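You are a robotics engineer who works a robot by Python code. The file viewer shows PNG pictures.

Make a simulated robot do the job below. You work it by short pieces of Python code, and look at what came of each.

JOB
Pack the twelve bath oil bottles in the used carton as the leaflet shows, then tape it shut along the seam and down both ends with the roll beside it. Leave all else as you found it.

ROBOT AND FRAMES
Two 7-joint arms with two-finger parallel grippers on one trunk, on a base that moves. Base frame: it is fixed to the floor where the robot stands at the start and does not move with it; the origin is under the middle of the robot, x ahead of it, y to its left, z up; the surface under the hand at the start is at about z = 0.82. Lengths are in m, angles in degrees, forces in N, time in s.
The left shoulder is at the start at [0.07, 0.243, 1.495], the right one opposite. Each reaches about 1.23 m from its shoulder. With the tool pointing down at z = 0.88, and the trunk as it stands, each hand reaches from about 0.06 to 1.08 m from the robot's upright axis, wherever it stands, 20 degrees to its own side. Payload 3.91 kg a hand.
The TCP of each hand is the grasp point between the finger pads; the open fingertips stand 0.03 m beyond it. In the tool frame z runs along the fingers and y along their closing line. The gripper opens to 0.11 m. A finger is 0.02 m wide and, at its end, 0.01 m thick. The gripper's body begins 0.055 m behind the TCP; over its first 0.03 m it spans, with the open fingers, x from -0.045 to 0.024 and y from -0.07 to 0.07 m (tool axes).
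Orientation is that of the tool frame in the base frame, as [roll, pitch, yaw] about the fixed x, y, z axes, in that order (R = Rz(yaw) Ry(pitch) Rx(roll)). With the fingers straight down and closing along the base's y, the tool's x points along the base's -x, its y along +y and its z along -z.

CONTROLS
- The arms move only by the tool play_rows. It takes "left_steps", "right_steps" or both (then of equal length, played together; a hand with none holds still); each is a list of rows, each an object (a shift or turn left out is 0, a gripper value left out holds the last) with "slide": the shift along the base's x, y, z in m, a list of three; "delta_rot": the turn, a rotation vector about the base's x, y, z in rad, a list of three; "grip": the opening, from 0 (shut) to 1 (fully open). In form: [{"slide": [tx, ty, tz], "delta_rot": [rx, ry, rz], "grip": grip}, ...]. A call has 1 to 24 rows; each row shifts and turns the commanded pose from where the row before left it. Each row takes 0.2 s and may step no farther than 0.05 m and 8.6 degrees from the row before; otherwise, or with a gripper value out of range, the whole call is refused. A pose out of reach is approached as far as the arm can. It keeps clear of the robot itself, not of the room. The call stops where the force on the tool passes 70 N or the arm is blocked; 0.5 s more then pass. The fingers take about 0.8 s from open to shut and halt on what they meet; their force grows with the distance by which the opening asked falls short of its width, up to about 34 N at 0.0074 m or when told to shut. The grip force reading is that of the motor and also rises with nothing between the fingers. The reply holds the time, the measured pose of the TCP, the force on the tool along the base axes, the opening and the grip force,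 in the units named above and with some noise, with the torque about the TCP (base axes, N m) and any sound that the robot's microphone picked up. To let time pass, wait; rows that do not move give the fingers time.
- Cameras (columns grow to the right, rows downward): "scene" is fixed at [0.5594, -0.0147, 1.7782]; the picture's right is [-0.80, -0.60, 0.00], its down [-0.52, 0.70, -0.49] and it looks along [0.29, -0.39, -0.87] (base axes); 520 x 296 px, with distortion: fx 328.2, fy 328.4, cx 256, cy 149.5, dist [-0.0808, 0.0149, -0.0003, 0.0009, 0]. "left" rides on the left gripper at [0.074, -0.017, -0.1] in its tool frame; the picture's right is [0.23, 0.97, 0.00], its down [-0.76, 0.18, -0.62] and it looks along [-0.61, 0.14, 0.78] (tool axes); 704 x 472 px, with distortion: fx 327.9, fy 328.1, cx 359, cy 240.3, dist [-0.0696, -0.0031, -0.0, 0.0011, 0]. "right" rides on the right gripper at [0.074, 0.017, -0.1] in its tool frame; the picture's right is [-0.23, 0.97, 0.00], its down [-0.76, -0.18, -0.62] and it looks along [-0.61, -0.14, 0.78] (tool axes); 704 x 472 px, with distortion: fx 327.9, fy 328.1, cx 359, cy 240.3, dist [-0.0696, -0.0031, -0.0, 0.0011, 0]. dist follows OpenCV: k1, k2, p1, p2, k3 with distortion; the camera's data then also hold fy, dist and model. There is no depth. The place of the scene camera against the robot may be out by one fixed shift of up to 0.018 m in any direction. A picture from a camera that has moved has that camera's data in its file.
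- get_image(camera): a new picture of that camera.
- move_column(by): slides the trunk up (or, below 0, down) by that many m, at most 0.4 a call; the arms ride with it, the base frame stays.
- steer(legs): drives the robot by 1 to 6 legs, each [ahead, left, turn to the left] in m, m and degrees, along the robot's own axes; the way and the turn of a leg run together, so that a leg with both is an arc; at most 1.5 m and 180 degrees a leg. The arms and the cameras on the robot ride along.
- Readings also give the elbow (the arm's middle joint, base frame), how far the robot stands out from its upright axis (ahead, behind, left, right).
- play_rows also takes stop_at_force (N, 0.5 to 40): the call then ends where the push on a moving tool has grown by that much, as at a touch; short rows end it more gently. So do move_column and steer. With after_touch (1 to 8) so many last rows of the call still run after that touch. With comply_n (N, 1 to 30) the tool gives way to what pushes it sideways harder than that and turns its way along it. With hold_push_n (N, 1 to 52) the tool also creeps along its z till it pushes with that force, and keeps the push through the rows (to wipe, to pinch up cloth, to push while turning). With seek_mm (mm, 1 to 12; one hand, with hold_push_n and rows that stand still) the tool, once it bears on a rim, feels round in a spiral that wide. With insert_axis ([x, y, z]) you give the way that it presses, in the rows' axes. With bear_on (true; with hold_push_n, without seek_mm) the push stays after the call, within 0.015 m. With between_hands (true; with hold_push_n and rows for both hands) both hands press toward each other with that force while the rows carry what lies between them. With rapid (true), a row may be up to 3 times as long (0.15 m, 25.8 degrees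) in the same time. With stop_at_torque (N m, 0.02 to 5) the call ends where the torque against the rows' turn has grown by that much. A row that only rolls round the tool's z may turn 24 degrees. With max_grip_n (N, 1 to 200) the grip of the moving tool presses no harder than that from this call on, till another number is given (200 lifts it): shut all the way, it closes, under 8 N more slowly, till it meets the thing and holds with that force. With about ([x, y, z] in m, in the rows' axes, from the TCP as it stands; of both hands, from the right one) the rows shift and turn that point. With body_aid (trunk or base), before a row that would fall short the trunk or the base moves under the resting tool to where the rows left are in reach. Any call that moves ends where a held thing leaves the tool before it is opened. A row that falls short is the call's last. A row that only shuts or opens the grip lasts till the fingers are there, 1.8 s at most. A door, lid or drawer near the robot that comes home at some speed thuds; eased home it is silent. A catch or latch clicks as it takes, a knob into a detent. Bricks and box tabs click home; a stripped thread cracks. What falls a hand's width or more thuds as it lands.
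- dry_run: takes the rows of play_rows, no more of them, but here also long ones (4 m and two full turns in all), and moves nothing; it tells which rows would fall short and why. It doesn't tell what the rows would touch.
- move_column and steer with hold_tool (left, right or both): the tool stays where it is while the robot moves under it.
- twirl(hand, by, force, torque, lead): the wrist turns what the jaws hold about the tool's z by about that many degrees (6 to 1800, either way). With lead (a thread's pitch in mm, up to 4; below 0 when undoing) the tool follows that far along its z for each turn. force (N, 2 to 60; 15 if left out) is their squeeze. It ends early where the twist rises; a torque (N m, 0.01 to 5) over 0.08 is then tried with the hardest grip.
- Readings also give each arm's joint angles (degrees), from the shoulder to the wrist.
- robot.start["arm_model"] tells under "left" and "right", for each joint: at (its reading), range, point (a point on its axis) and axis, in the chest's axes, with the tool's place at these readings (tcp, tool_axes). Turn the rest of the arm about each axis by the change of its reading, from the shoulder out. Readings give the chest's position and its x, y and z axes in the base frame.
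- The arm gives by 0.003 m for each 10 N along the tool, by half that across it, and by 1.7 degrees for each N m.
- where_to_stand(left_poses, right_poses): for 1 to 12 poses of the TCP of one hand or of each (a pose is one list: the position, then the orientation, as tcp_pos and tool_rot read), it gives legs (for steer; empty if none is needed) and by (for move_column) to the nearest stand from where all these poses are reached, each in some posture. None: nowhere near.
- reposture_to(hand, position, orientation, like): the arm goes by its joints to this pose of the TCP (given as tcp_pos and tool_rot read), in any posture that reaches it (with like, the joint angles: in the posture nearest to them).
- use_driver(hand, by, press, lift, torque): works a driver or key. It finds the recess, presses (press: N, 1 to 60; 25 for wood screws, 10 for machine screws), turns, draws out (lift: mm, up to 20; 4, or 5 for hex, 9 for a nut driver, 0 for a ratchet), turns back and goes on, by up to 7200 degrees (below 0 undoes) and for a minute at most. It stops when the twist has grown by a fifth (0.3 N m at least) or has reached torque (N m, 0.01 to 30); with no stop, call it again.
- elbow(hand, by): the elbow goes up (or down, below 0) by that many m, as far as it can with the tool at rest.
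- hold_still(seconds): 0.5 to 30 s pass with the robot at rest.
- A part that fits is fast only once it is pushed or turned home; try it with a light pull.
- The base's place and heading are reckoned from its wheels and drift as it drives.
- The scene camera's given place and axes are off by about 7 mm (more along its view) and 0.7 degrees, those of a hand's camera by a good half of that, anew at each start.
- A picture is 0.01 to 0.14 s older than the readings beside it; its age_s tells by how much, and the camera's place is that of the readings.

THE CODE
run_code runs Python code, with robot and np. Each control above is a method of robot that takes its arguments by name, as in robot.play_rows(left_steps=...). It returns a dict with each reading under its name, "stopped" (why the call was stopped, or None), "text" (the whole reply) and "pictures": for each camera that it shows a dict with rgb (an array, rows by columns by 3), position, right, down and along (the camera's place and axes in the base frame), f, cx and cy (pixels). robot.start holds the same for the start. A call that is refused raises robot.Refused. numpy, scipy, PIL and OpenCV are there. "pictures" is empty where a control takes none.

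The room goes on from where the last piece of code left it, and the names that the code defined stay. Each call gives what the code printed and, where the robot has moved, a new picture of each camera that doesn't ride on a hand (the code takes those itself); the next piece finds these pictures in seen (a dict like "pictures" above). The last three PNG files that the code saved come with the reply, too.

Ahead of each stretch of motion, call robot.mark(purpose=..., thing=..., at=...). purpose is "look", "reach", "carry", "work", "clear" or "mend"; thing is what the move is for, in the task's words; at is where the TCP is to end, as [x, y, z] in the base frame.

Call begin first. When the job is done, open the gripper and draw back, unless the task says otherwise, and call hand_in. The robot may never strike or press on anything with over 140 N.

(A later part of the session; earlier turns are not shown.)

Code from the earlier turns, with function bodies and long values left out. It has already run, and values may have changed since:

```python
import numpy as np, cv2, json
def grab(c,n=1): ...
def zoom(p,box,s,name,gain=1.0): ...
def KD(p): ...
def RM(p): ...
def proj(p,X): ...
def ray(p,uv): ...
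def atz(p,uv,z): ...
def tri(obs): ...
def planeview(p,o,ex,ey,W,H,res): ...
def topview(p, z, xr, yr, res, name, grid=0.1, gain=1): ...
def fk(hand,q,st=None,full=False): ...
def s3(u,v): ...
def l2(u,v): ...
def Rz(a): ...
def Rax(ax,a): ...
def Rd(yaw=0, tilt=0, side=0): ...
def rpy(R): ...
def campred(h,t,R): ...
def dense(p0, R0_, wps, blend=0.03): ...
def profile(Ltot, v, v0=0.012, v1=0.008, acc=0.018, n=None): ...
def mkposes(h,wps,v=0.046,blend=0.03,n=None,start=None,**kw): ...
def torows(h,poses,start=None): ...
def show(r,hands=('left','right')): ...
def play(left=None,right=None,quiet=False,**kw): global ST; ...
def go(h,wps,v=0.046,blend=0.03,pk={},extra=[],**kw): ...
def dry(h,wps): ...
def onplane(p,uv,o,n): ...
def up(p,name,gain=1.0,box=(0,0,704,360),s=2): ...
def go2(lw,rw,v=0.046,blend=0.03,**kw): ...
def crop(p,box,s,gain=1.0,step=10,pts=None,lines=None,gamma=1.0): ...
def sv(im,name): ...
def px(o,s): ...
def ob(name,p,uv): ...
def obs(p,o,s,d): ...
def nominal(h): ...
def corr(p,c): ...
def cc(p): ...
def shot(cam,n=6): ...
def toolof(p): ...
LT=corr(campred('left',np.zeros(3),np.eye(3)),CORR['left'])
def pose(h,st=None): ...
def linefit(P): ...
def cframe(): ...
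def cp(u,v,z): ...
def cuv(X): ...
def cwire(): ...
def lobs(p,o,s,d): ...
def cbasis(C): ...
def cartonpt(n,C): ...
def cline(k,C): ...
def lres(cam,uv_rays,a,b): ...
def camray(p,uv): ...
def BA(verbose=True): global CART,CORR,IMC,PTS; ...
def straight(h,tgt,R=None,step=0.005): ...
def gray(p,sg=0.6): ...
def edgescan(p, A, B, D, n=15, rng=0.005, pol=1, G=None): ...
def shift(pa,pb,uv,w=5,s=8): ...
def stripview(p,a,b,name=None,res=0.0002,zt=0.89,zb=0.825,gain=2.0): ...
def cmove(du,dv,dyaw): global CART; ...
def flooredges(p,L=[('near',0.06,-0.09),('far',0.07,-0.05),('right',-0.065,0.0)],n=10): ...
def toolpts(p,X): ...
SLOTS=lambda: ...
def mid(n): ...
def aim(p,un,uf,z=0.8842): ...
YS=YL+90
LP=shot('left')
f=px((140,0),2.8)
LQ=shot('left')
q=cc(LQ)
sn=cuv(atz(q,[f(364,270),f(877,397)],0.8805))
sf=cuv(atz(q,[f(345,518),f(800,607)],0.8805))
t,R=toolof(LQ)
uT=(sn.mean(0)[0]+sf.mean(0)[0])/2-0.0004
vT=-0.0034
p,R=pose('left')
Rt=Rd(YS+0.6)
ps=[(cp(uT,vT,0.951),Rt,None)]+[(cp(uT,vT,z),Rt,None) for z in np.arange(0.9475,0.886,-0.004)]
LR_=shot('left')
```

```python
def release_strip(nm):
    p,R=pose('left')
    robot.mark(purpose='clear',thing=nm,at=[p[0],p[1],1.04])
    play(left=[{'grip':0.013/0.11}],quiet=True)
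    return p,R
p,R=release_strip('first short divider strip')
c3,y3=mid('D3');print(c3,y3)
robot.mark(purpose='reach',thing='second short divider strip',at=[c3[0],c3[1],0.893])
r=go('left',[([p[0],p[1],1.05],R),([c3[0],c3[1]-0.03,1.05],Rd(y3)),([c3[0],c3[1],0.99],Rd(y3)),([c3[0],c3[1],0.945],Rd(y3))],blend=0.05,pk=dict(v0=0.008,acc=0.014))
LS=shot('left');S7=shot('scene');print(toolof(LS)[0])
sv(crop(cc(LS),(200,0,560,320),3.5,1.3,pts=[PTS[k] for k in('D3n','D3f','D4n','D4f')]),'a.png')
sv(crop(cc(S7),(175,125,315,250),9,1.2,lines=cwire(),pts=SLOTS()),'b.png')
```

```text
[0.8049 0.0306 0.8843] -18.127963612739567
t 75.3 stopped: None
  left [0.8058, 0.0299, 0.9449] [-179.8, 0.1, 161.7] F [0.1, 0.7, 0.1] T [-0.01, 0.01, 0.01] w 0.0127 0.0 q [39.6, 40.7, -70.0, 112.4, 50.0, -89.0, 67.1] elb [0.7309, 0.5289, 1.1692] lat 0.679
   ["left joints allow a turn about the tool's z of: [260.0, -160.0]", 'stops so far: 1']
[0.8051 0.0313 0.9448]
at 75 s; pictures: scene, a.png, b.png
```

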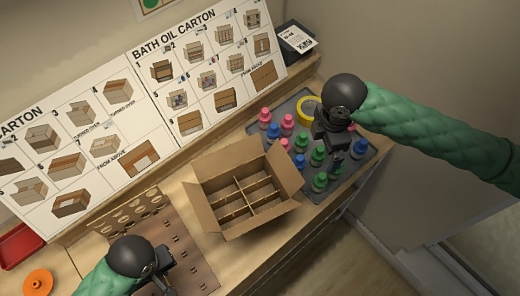

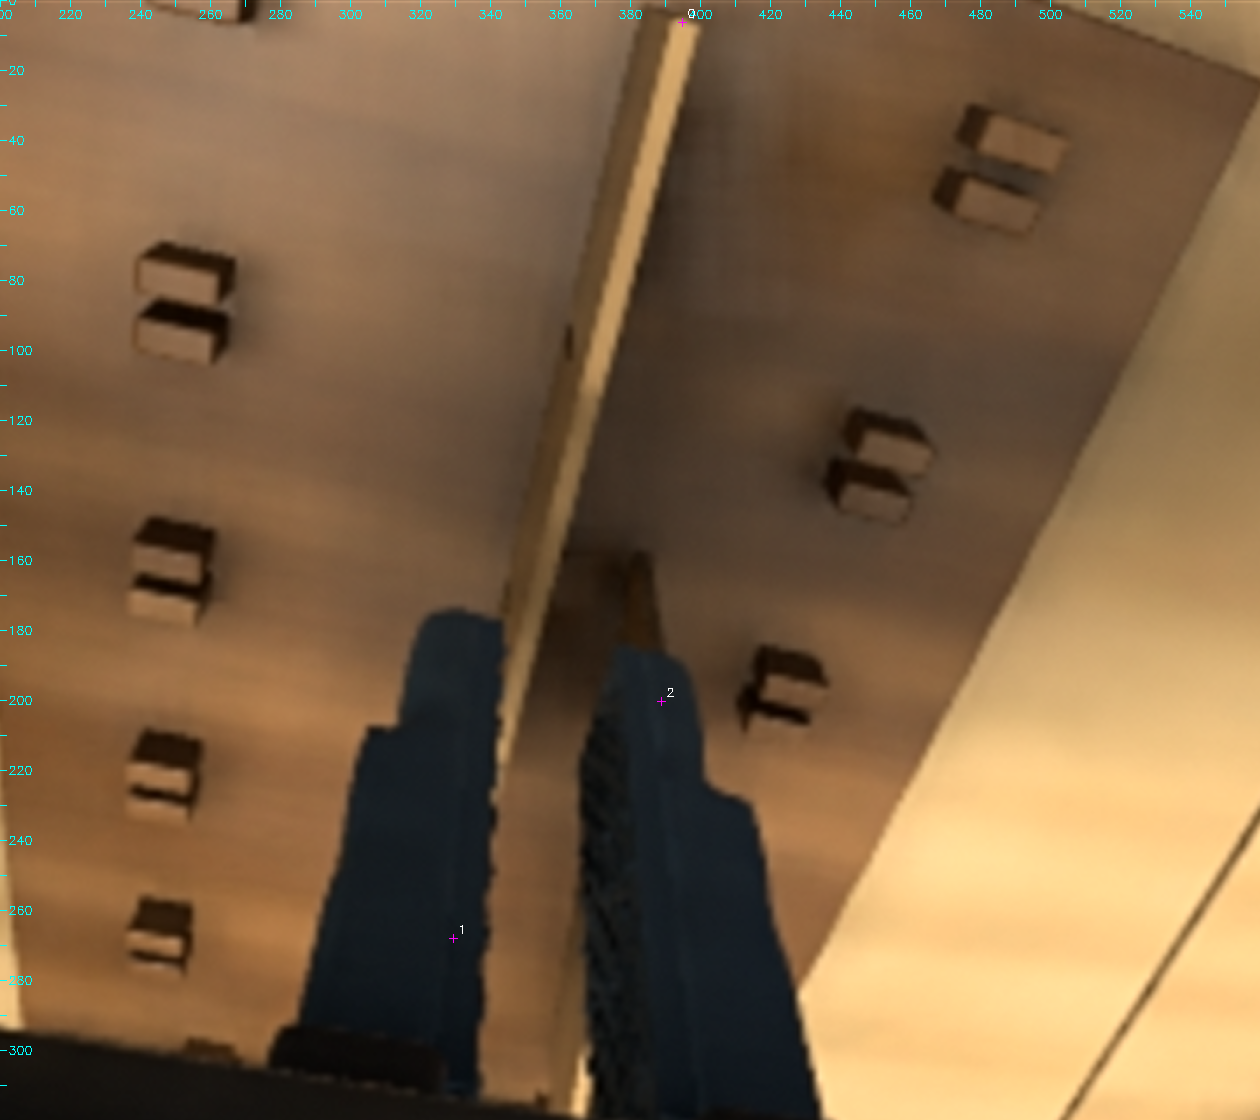

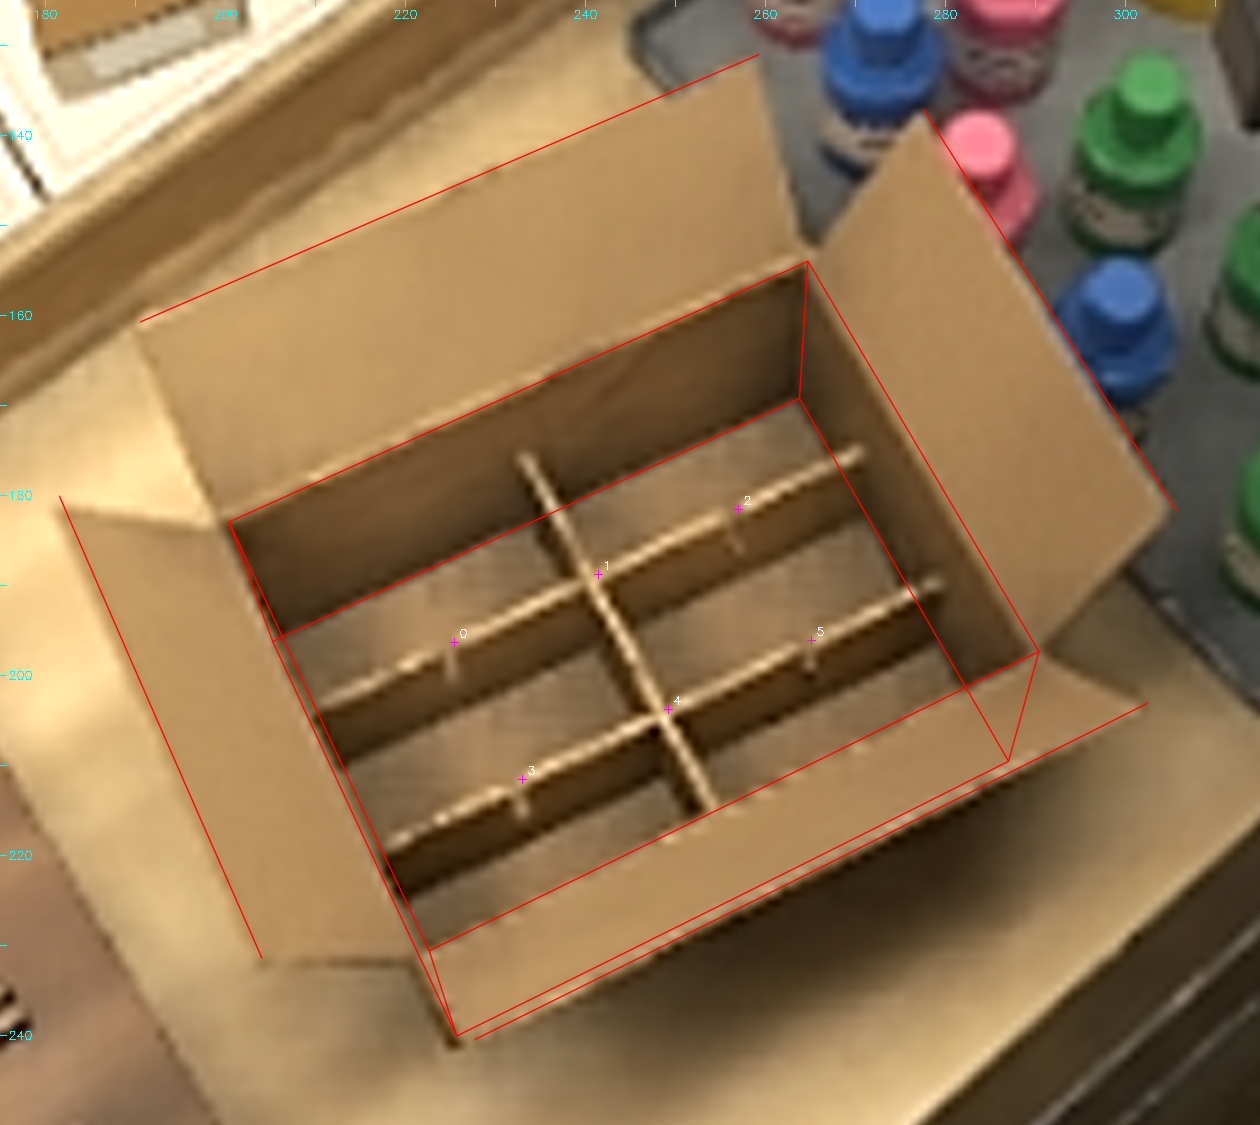

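```python
def aim2(p,un,u2,z=0.8842):
    a,b=atz(cc(p),[un,u2],z);e=(b-a)/np.linalg.norm(b-a);c=a+0.0730*e;print(c);return c,np.degrees(np.arctan2(e[1],e[0]))
f=px((200,0),3.5);c3,y3=aim2(LS,f(685,18),f(507,745));print(y3)
r=go('left',[([c3[0],c3[1],0.893],Rd(y3))],v=0.02,pk=dict(v0=0.008,acc=0.008,v1=0.006),extra=[{'grip':0.0}])
LU=shot('left');GP=pose('left');print(GP[0])
sv(crop(cc(LU),(300,0,500,200),4,1.3,pts=toolpts(LU,[[0.0735,0,GP[0][2]-0.8842],[0.05,0,GP[0][2]-0.8842]])),'b.png')
cmove(0.0012,-0.0007,0)
robot.mark(purpose='carry',thing='second short divider strip',at=list(cp(-0.0505,0,0.891)))
wp=[([GP[0][0],GP[0][1],1.075],Rd(y3)),(cp(-0.0505,-0.0005,1.08),Rd(YS+0.3)),(cp(-0.0505,-0.0005,1.002),Rd(YS+0.3))]
r=go('left',wp,blend=0.05)
LV=shot('left');print(cuv(toolof(LV)[0]),cuv(pose('left')[0]),rpy(toolof(LV)[1]))
sv(crop(cc(LV),(200,0,680,330),2.8,1.6,lines=cwire(),pts=SLOTS()),'a.png')
```

```text
[0.8037 0.0319 0.8842]
-17.630599255146407
t 77.1 stopped: None
  left [0.8034, 0.0335, 0.8919] [179.9, -0.1, 162.2] F [0.7, 0.7, -1.0] T [0.0, 0.0, 0.01] w 0.0018 34.1 q [37.0, 39.6, -71.1, 108.3, 47.2, -85.4, 65.9] elb [0.7172, 0.5291, 1.1513] lat 0.676
   ["left joints allow a turn about the tool's z of: [270.0, -160.0]", 'stops so far: 1']
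[0.8042 0.0334 0.8926]
t 80.7 stopped: None
  left [0.7535, -0.3142, 1.0013] [-179.7, 0.0, 154.8] F [-0.6, 0.5, 0.0] T [0.02, 0.02, -0.03] w 0.0018 34.2 q [51.2, 6.0, -74.9, 88.2, 50.4, -96.2, 69.3] elb [0.7603, 0.1955, 1.1632] lat 0.360
   ["left joints allow a turn about the tool's z of: [250.0, -130.0]", 'stops so far: 1']
[-0.0515 -0.0002  1.0016] [-0.0521  0.      1.0015] [-179.7067   -0.0745  154.8205]
at 81 s; pictures: scene, b.png, a.png
```

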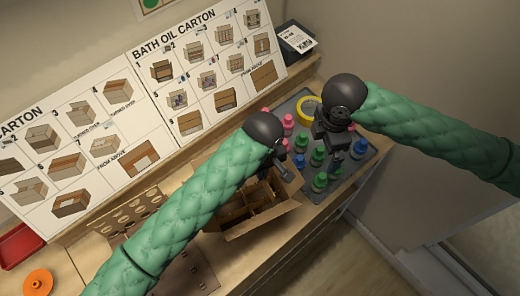

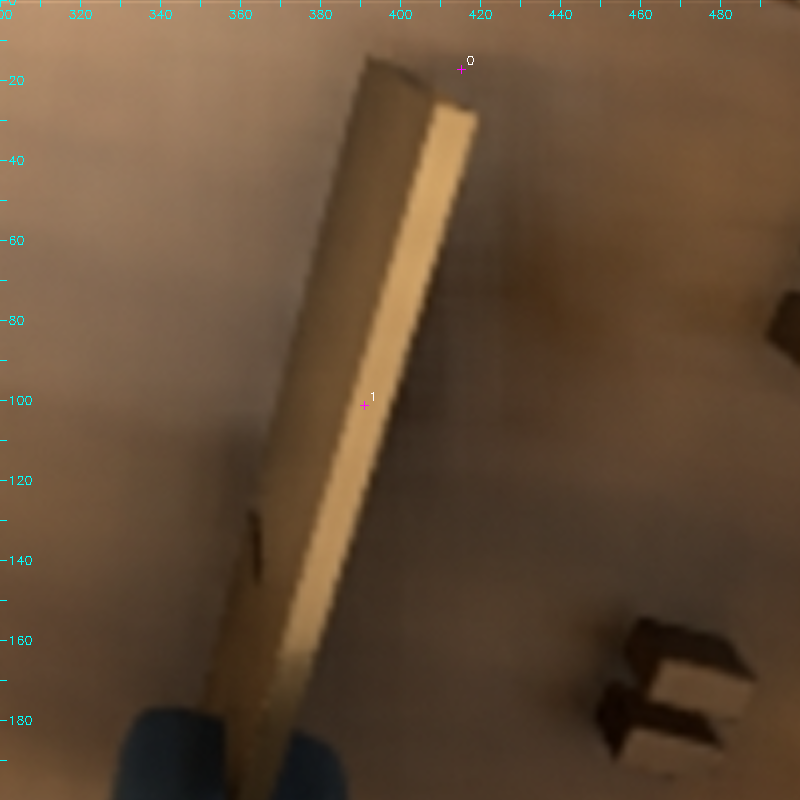

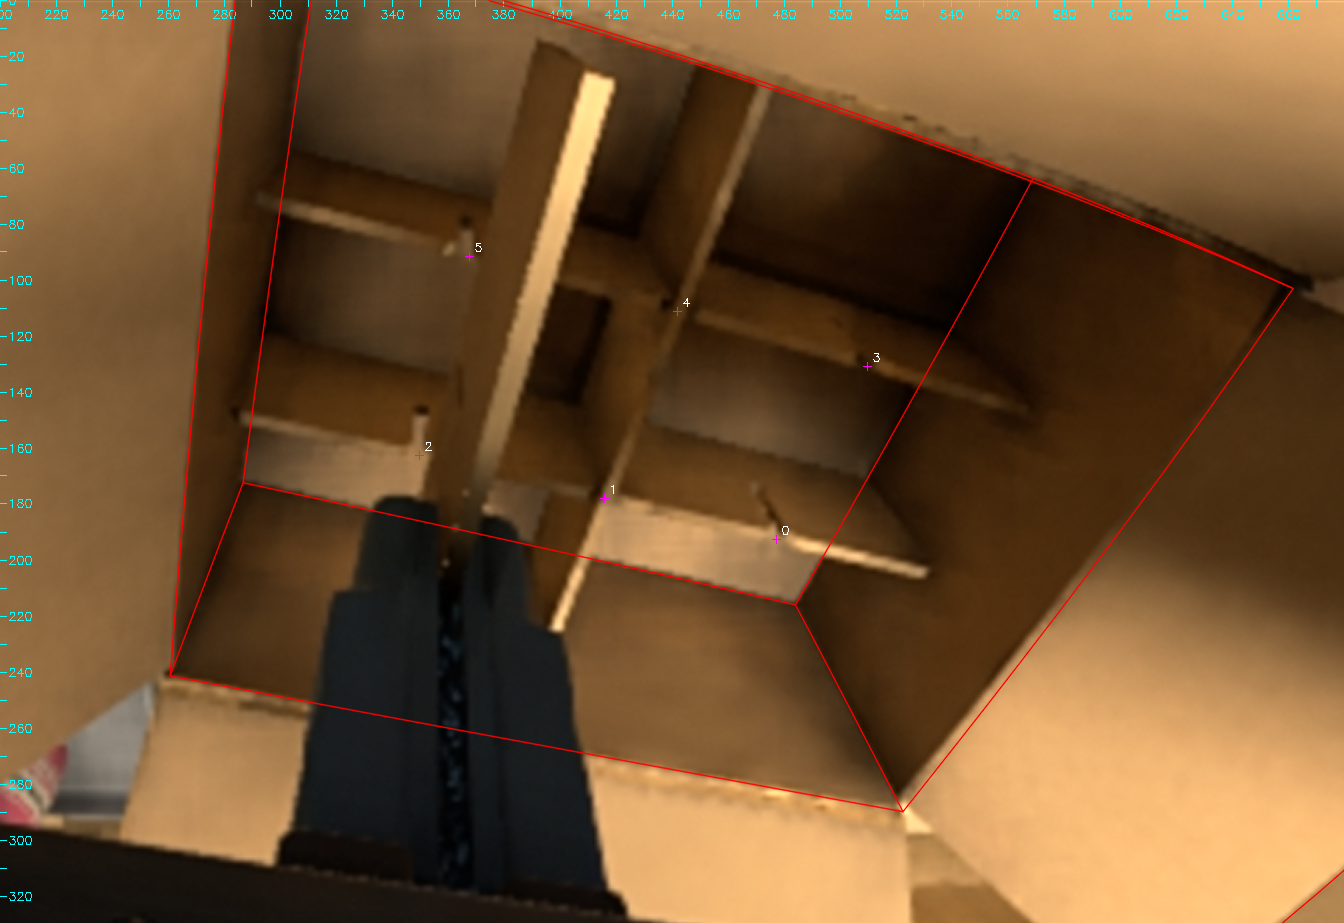

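```python
f=px((200,0),2.8);q=cc(LV)
xn=onplane(LT,[f(599,75)],[0,0,GP[0][2]-0.8842],np.array([0,0,1.]))[0];print(xn)
print('near top',cuv(atz(q,[f(600,32),f(900,132),f(1270,275)],0.928))[:,1],'far top',cuv(atz(q,[f(175,676),f(305,703),f(600,757),f(880,800)],0.928))[:,1])
def insert(u,v,yaw,nm):
    p,R=pose('left');Rt=Rd(yaw)
    zs=np.linspace(p[2]-0.007,0.886,23)
    ps=[(cp(u,v,p[2]-0.002),Rt,None)]+[(cp(u,v,z),Rt,None) for z in zs]
    robot.mark(purpose='work',thing=nm,at=list(cp(u,v,0.891)))
    r=play(left=torows('left',ps,start=(p,R)),stop_at_force=5)
    print(cuv(pose('left')[0]))
insert(-0.0507,xn[0]-0.0735-0.0002,YS+0.3,'second short strip into the slots')
LW=shot('left')
sv(crop(cc(LW),(120,0,704,340),2.3,2,lines=cwire(),pts=SLOTS()),'a.png')
```

```text
[0.0709 0.0004 0.0084]
near top [-0.0745 -0.0744 -0.0748] far top [0.073  0.0739 0.0736 0.0707]
t 85.3 stopped: stopped in row 20 (left hand): the force on the tool changed by as much as was asked; the commanded pose now lies on the row's line, as far along as the tool got
  left [0.7512, -0.3107, 0.9175] [179.8, 0.2, 154.2] F [0.7, 0.4, 0.1] T [0.03, 0.0, -0.01] w 0.0018 34.0 q [47.8, 5.4, -77.8, 82.2, 46.9, -89.9, 66.5] elb [0.735, 0.1966, 1.1389] lat 0.356
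   ["left joints allow a turn about the tool's z of: [250.0, -130.0]", 'stops so far: 1', "stopped in row 20 (left hand): the force on the tool changed by as much as was asked; the commanded pose now lies on the row's line, as far along as the tool got"]
[-0.0501 -0.0035  0.9172]
at 85 s; pictures: scene, a.png
```

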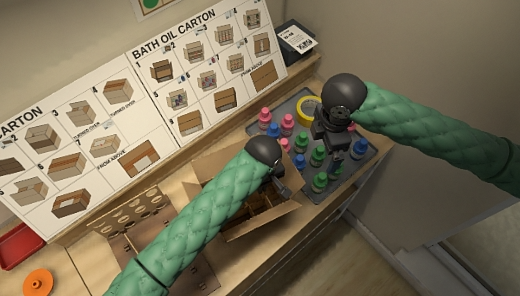

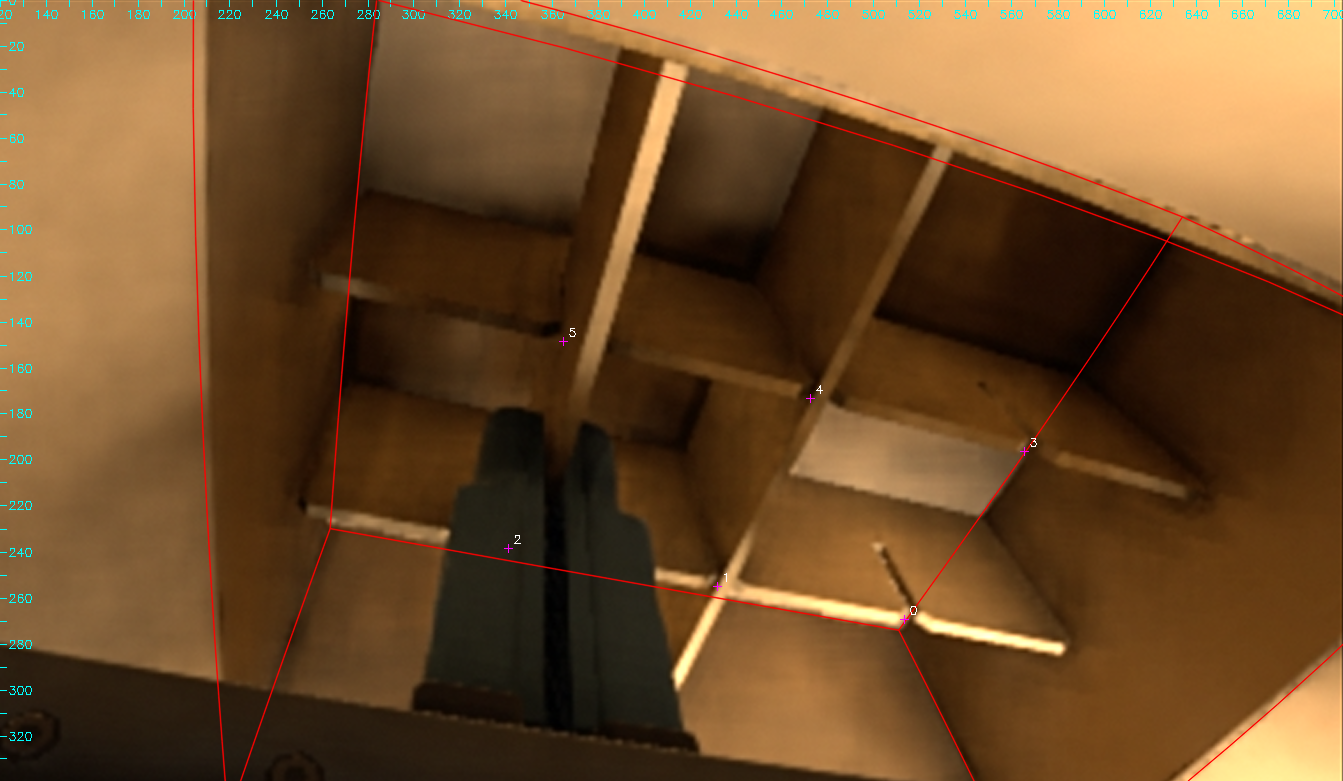

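```python
f=px((120,0),2.3);q=cc(LW)
print('near top',cuv(atz(q,[f(322,281),f(385,293),f(540,327),f(650,355),f(795,388),f(1060,460),f(1183,493)],0.8805)).round(4)[:,:2].tolist())
print('far top',cuv(atz(q,[f(308,512),f(445,538),f(660,576),f(890,620),f(1060,650)],0.8805)).round(4)[:,:2].tolist())
print('near foot',cuv(atz(q,[f(372,190),f(570,232),f(640,252),f(750,282),f(880,315),f(1075,372)],0.8245)).round(4)[:,:2].tolist())
print('far foot',cuv(atz(q,[f(352,381),f(480,406),f(795,474),f(980,515)],0.8245)).round(4)[:,:2].tolist())
print('mid strip',cuv(atz(q,[f(943,152),f(820,398),f(728,585),f(678,682)],0.8805)).round(4)[:,:2].tolist())
t,R=toolof(LW);print(cuv(np.array([[0.0709-0.0735+0.0253,0.0002,0.061],[0.0709-0.0735-0.0253,0.0,0.061]])@R.T+t),rpy(R))
sv(crop(cc(LW),(240,60,480,280),5,2.5),'a.png')
```

```text
near top [[-0.0952, -0.0267], [-0.0839, -0.027], [-0.0553, -0.027], [-0.0338, -0.0264], [-0.0039, -0.0266], [0.06, -0.0253], [0.0953, -0.0251]]
far top [[-0.0954, 0.0255], [-0.0649, 0.0258], [-0.0142, 0.0255], [0.047, 0.0263], [0.0991, 0.0261]]
near foot [[-0.0967, -0.0291], [-0.0487, -0.0301], [-0.0306, -0.0295], [-0.0012, -0.029], [0.0357, -0.0294], [0.0989, -0.0289]]
far foot [[-0.0971, 0.0218], [-0.0614, 0.0215], [0.0347, 0.022], [0.1001, 0.0221]]
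mid strip [[0.0024, -0.0727], [0.0019, -0.0258], [0.0025, 0.0245], [0.0025, 0.0597]]
[[-0.0494 -0.0263  0.8559]
 [-0.0495  0.0243  0.8561]] [179.8105   0.1651 154.2727]
at 85 s; pictures: a.png
```

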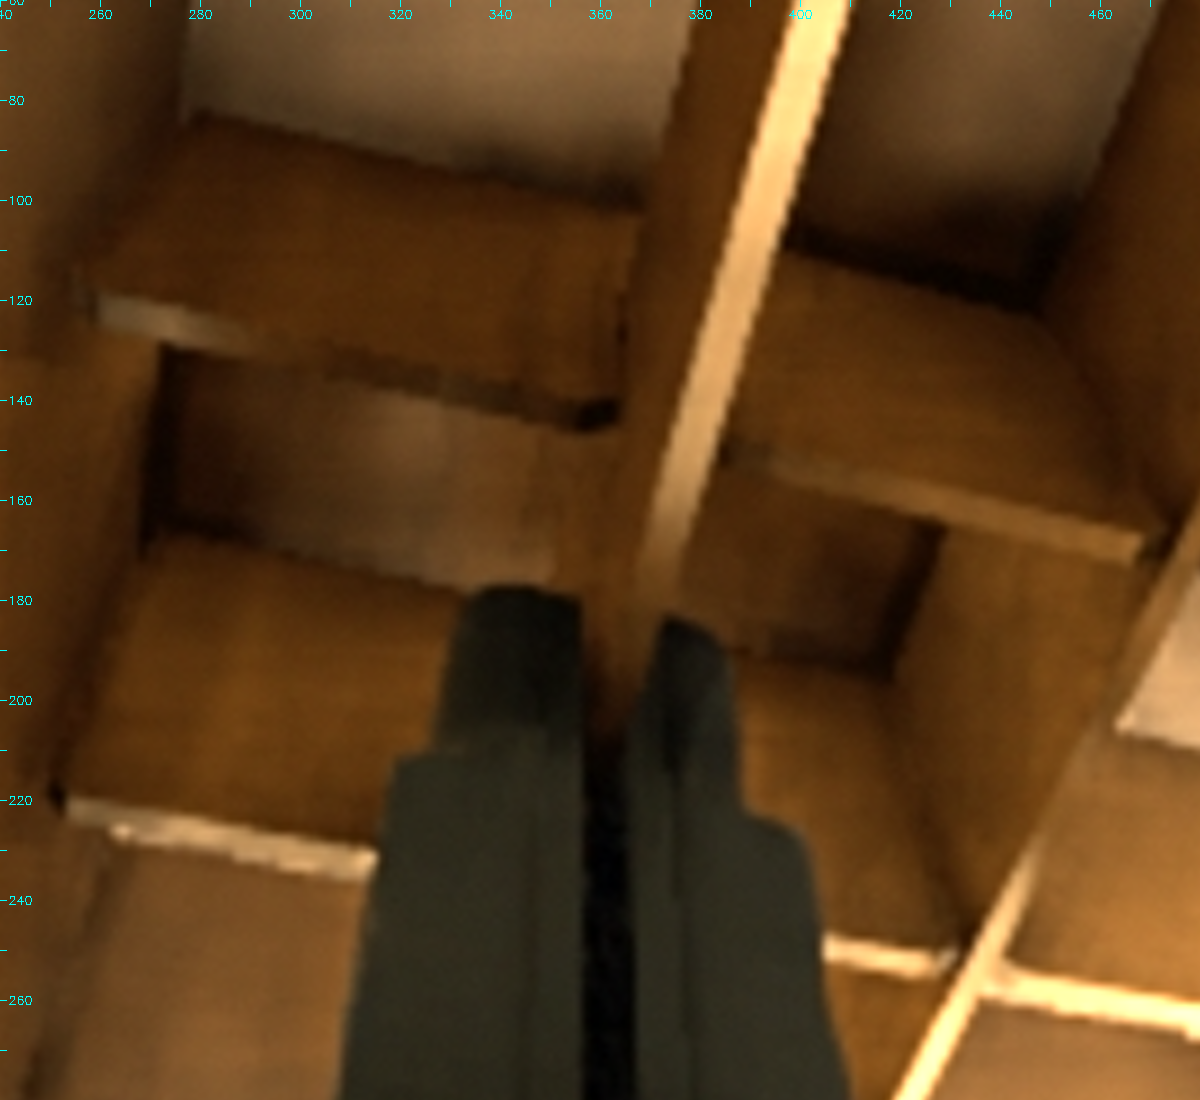

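```python
o,U,Vv,_=cframe()
rows=[{'slide':list(-0.0014*Vv+[0,0,-0.0005])}]+[{'slide':[0,0,-0.004]} for i in range(8)]
r=play(left=rows,stop_at_force=7);print(cuv(pose('left')[0]))
LX=shot('left')
sv(crop(cc(LX),(120,0,704,340),2.3,2,lines=cwire(),pts=SLOTS()),'a.png')
```

```text
t 87.7 stopped: stopped in row 9 (left hand): the force on the tool changed by as much as was asked; the commanded pose now lies on the row's line, as far along as the tool got
  left [0.7486, -0.3099, 0.8898] [179.9, 0.0, 154.2] F [-0.1, 0.5, 0.6] T [0.03, 0.05, 0.02] w 0.0018 33.7 q [46.5, 5.0, -78.3, 80.1, 45.8, -88.1, 65.6] elb [0.7248, 0.1945, 1.1281] lat 0.351
   ["left joints allow a turn about the tool's z of: [250.0, -130.0]", 'stops so far: 1', "stopped in row 9 (left hand): the force on the tool changed by as much as was asked; the commanded pose now lies on the row's line, as far along as the tool got"]
[-0.051  -0.0055  0.8894]
at 88 s; pictures: scene, a.png
```

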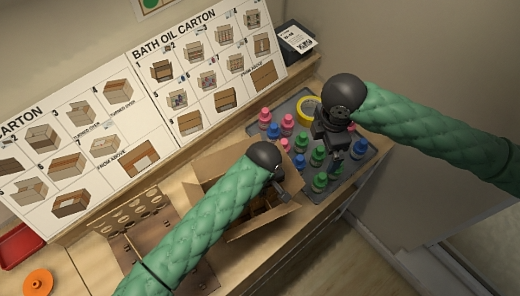

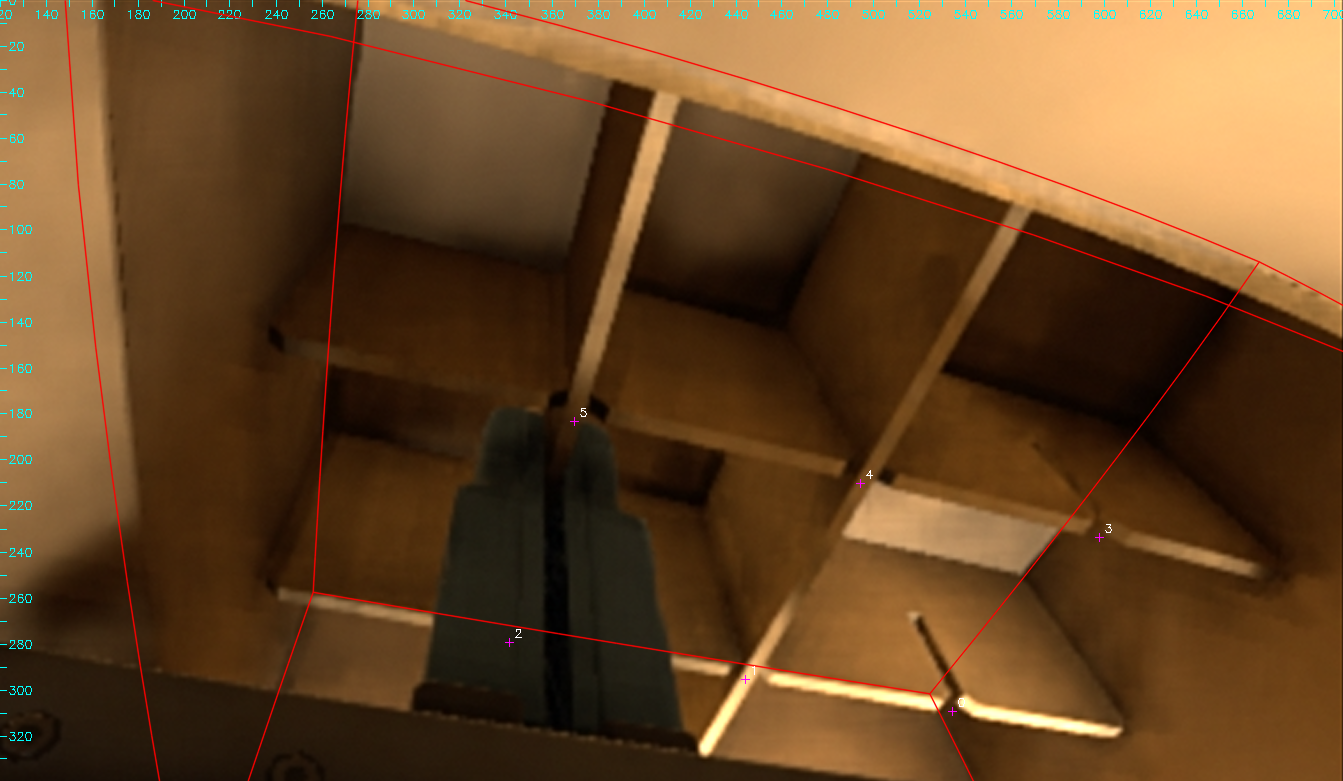

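```python
cmove(0.0,-0.0015,0)
p,R=release_strip('second short divider strip')
c4,y4=mid('D4');print(c4,y4)
robot.mark(purpose='reach',thing='third short divider strip',at=[c4[0],c4[1],0.893])
r=go('left',[([p[0],p[1],1.05],R),([c4[0]-0.015,c4[1]-0.03,1.05],Rd(y4),0.02),([c4[0],c4[1],0.99],Rd(y4)),([c4[0],c4[1],0.945],Rd(y4))],blend=0.05,pk=dict(v0=0.008,acc=0.014))
LY=shot('left');S8=shot('scene');print(toolof(LY)[0])
sv(crop(cc(LY),(200,0,560,320),3.5,1.3,pts=[PTS[k] for k in('D4n','D4f')]),'a.png')
sv(crop(cc(S8),(175,125,315,250),9,1.2,lines=cwire(),pts=SLOTS()),'b.png')
```

```text
[0.8986 0.0337 0.8843] -11.439360421237108
t 93.1 stopped: None
  left [0.8986, 0.0321, 0.9459] [179.9, 0.0, 168.8] F [0.1, 0.2, 0.6] T [0.0, -0.01, -0.03] w 0.0198 0.0 q [41.5, 39.1, -65.6, 102.6, 52.6, -88.3, 64.8] elb [0.7421, 0.5122, 1.1778] lat 0.665
   ["left joints allow a turn about the tool's z of: [250.0, -160.0]", 'stops so far: 1']
[0.8993 0.0331 0.9447]
at 93 s; pictures: scene, a.png, b.png
```

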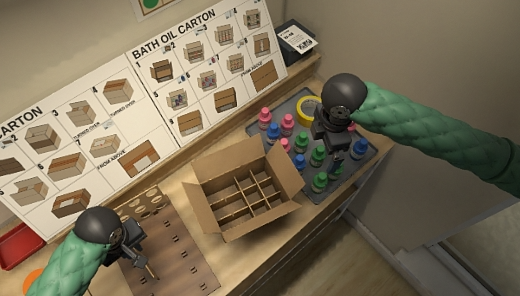

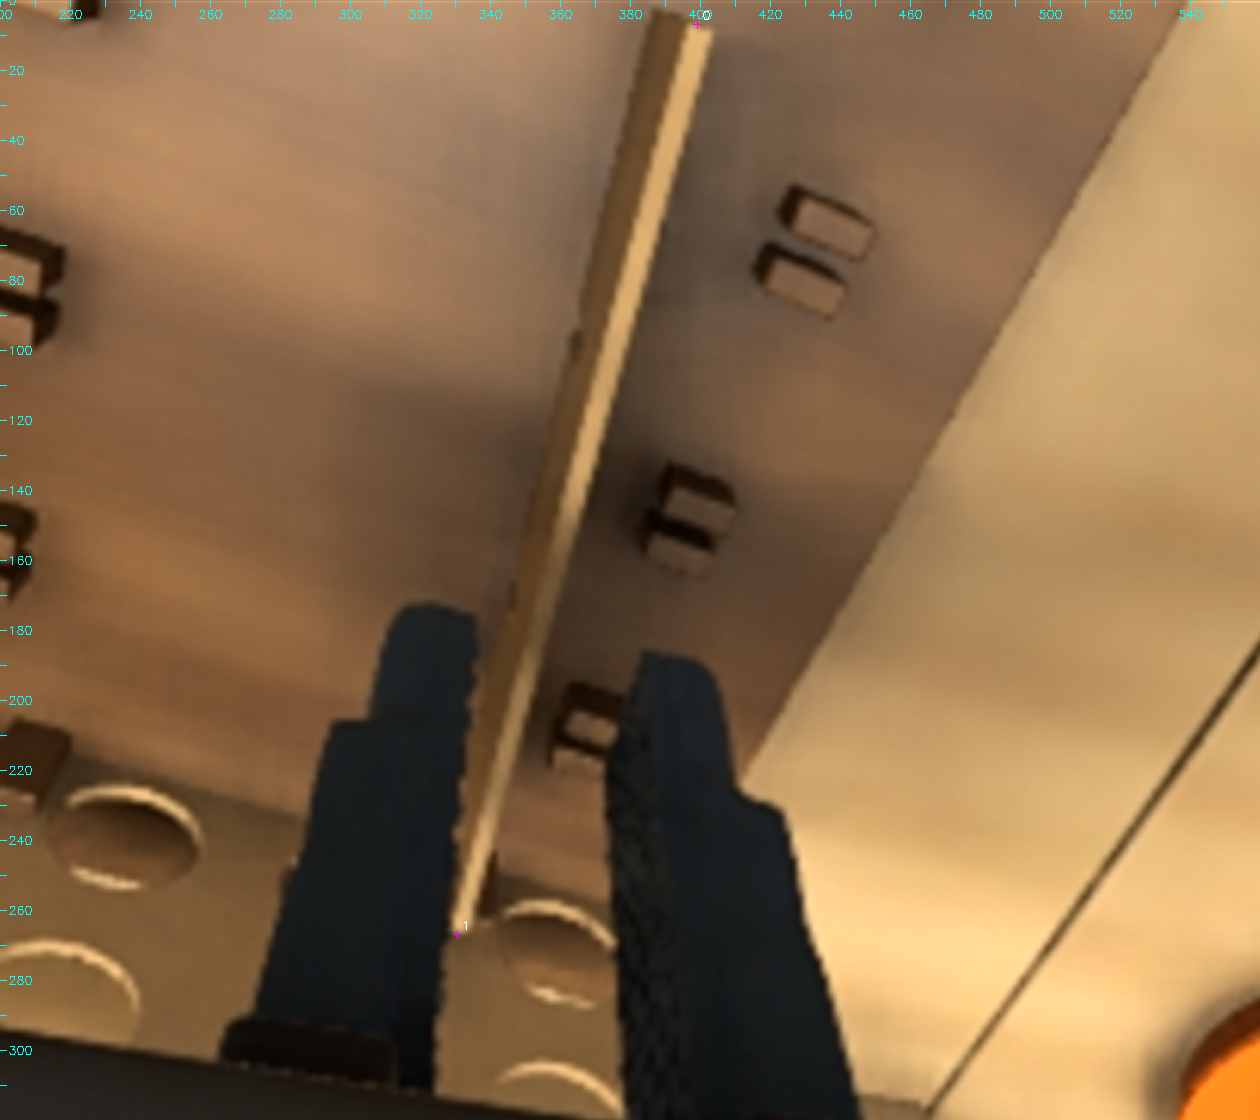

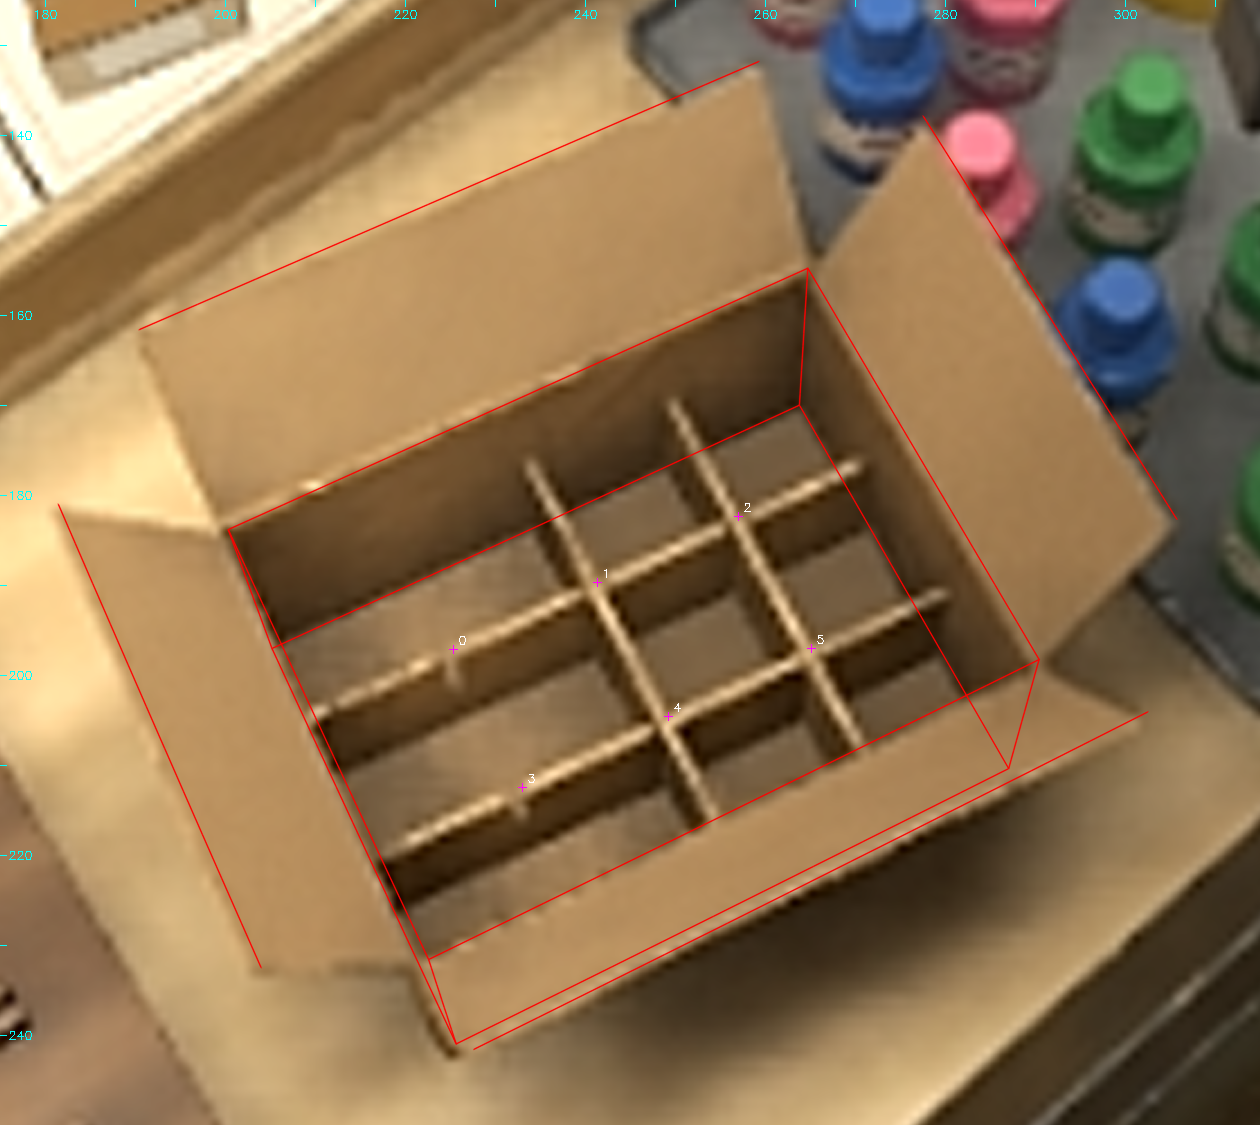

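```python
f=px((200,0),3.5);c4,y4=aim(LY,f(702,28),f(460,932));print(y4)
r=go('left',[([c4[0]-0.001,c4[1],0.893],Rd(y4))],v=0.02,pk=dict(v0=0.008,acc=0.008,v1=0.006),extra=[{'grip':0.0}])
LZ=shot('left');GP=pose('left');print(GP[0])
cmove(0,-0.0005,0)
robot.mark(purpose='carry',thing='third short divider strip',at=list(cp(0.0505,0,0.891)))
wp=[([GP[0][0],GP[0][1],1.075],Rd(y4)),(cp(0.0505,-0.001,1.08),Rd(YS+0.2)),(cp(0.0505,-0.001,1.002),Rd(YS+0.2))]
r=go('left',wp,blend=0.05)
La=shot('left');print(cuv(toolof(La)[0]),cuv(pose('left')[0]),rpy(toolof(La)[1]))
sv(crop(cc(La),(60,0,540,330),2.8,1.6,lines=cwire(),pts=SLOTS()),'a.png')
```

```text
len 0.1461781301233779 [0.8985 0.0343 0.8842]
-11.526883759718478
t 95.2 stopped: None
  left [0.8965, 0.0348, 0.8931] [-180.0, 0.1, 168.1] F [-0.6, 0.3, 0.5] T [0.02, -0.05, 0.05] w 0.0015 33.8 q [39.0, 37.9, -66.6, 98.6, 50.0, -84.3, 62.7] elb [0.7307, 0.5095, 1.1585] lat 0.660
   ["left joints allow a turn about the tool's z of: [250.0, -160.0]", 'stops so far: 1']
[0.8965 0.0347 0.8929]
t 99.2 stopped: None
  left [0.7954, -0.2192, 1.0019] [-179.9, -0.1, 154.4] F [-0.2, -0.2, -0.2] T [-0.03, -0.03, -0.01] w 0.0015 33.8 q [49.4, 15.7, -72.5, 95.6, 51.3, -96.7, 65.9] elb [0.7743, 0.2855, 1.1578] lat 0.451
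   ["left joints allow a turn about the tool's z of: [250.0, -140.0]", 'stops so far: 1']
[ 0.0514 -0.0004  1.0011] [ 0.0513 -0.0009  1.0015] [-179.9133   -0.1658  154.4594]
at 99 s; pictures: scene, a.png
```

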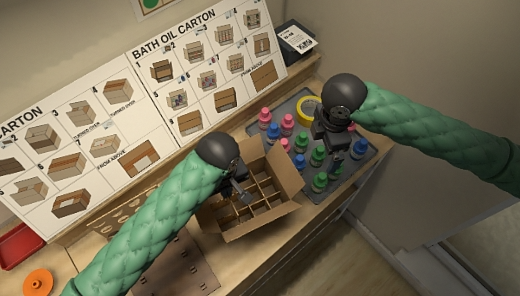

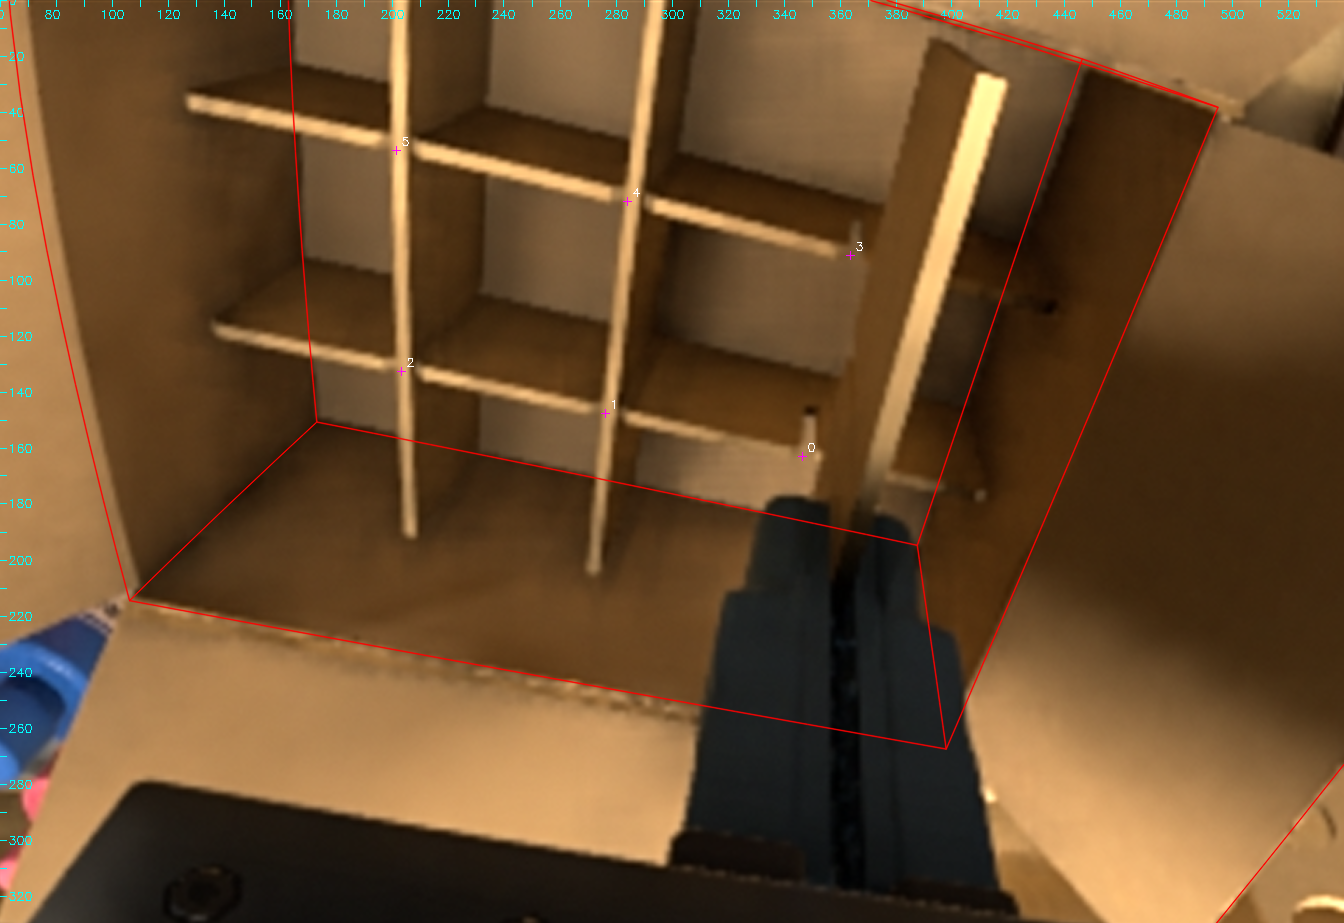

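```python
f=px((60,0),2.8);q=cc(La)
xn=onplane(LT,[f(990,76)],[0,0,GP[0][2]-0.8842],np.array([0,0,1.]))[0];print(xn)
A=cuv(atz(q,[f(400,145),f(631,198),f(830,249),f(853,254),f(403,367),f(610,412),f(810,455)],0.8815));print(A[:,:2].round(4).tolist())
uT=(A[3,0]+A[6,0])/2-0.0003;vT=(A[3,1]+A[6,1])/2+xn[0]-0.0735;print(uT,vT)
insert(uT,vT,YS+0.2,'third short strip into the slots')
Lb=shot('left')
sv(crop(cc(Lb),(0,0,584,340),2.3,2,lines=cwire(),pts=SLOTS()),'a.png')
```

```text
[0.0708 0.0004 0.0087]
[[-0.0492, -0.0266], [0.0009, -0.0263], [0.0457, -0.0257], [0.0509, -0.0259], [-0.0496, 0.0238], [0.0014, 0.0243], [0.0524, 0.0242]]
0.05135220689106479 -0.0035740587927295953
t 104.8 stopped: stopped in row 24 (left hand): the force on the tool changed by as much as was asked; the commanded pose now lies on the row's line, as far along as the tool got
  left [0.7931, -0.2187, 0.8907] [-179.9, -0.1, 154.3] F [0.4, 0.3, 0.3] T [-0.01, -0.01, 0.05] w 0.0015 34.1 q [45.4, 14.7, -76.3, 87.6, 47.0, -87.8, 62.8] elb [0.7453, 0.2843, 1.1288] lat 0.443
   ["left joints allow a turn about the tool's z of: [250.0, -140.0]", 'stops so far: 1', "stopped in row 24 (left hand): the force on the tool changed by as much as was asked; the commanded pose now lies on the row's line, as far along as the tool got"]
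[ 0.0506 -0.0038  0.891 ]
at 105 s; pictures: scene, a.png
```

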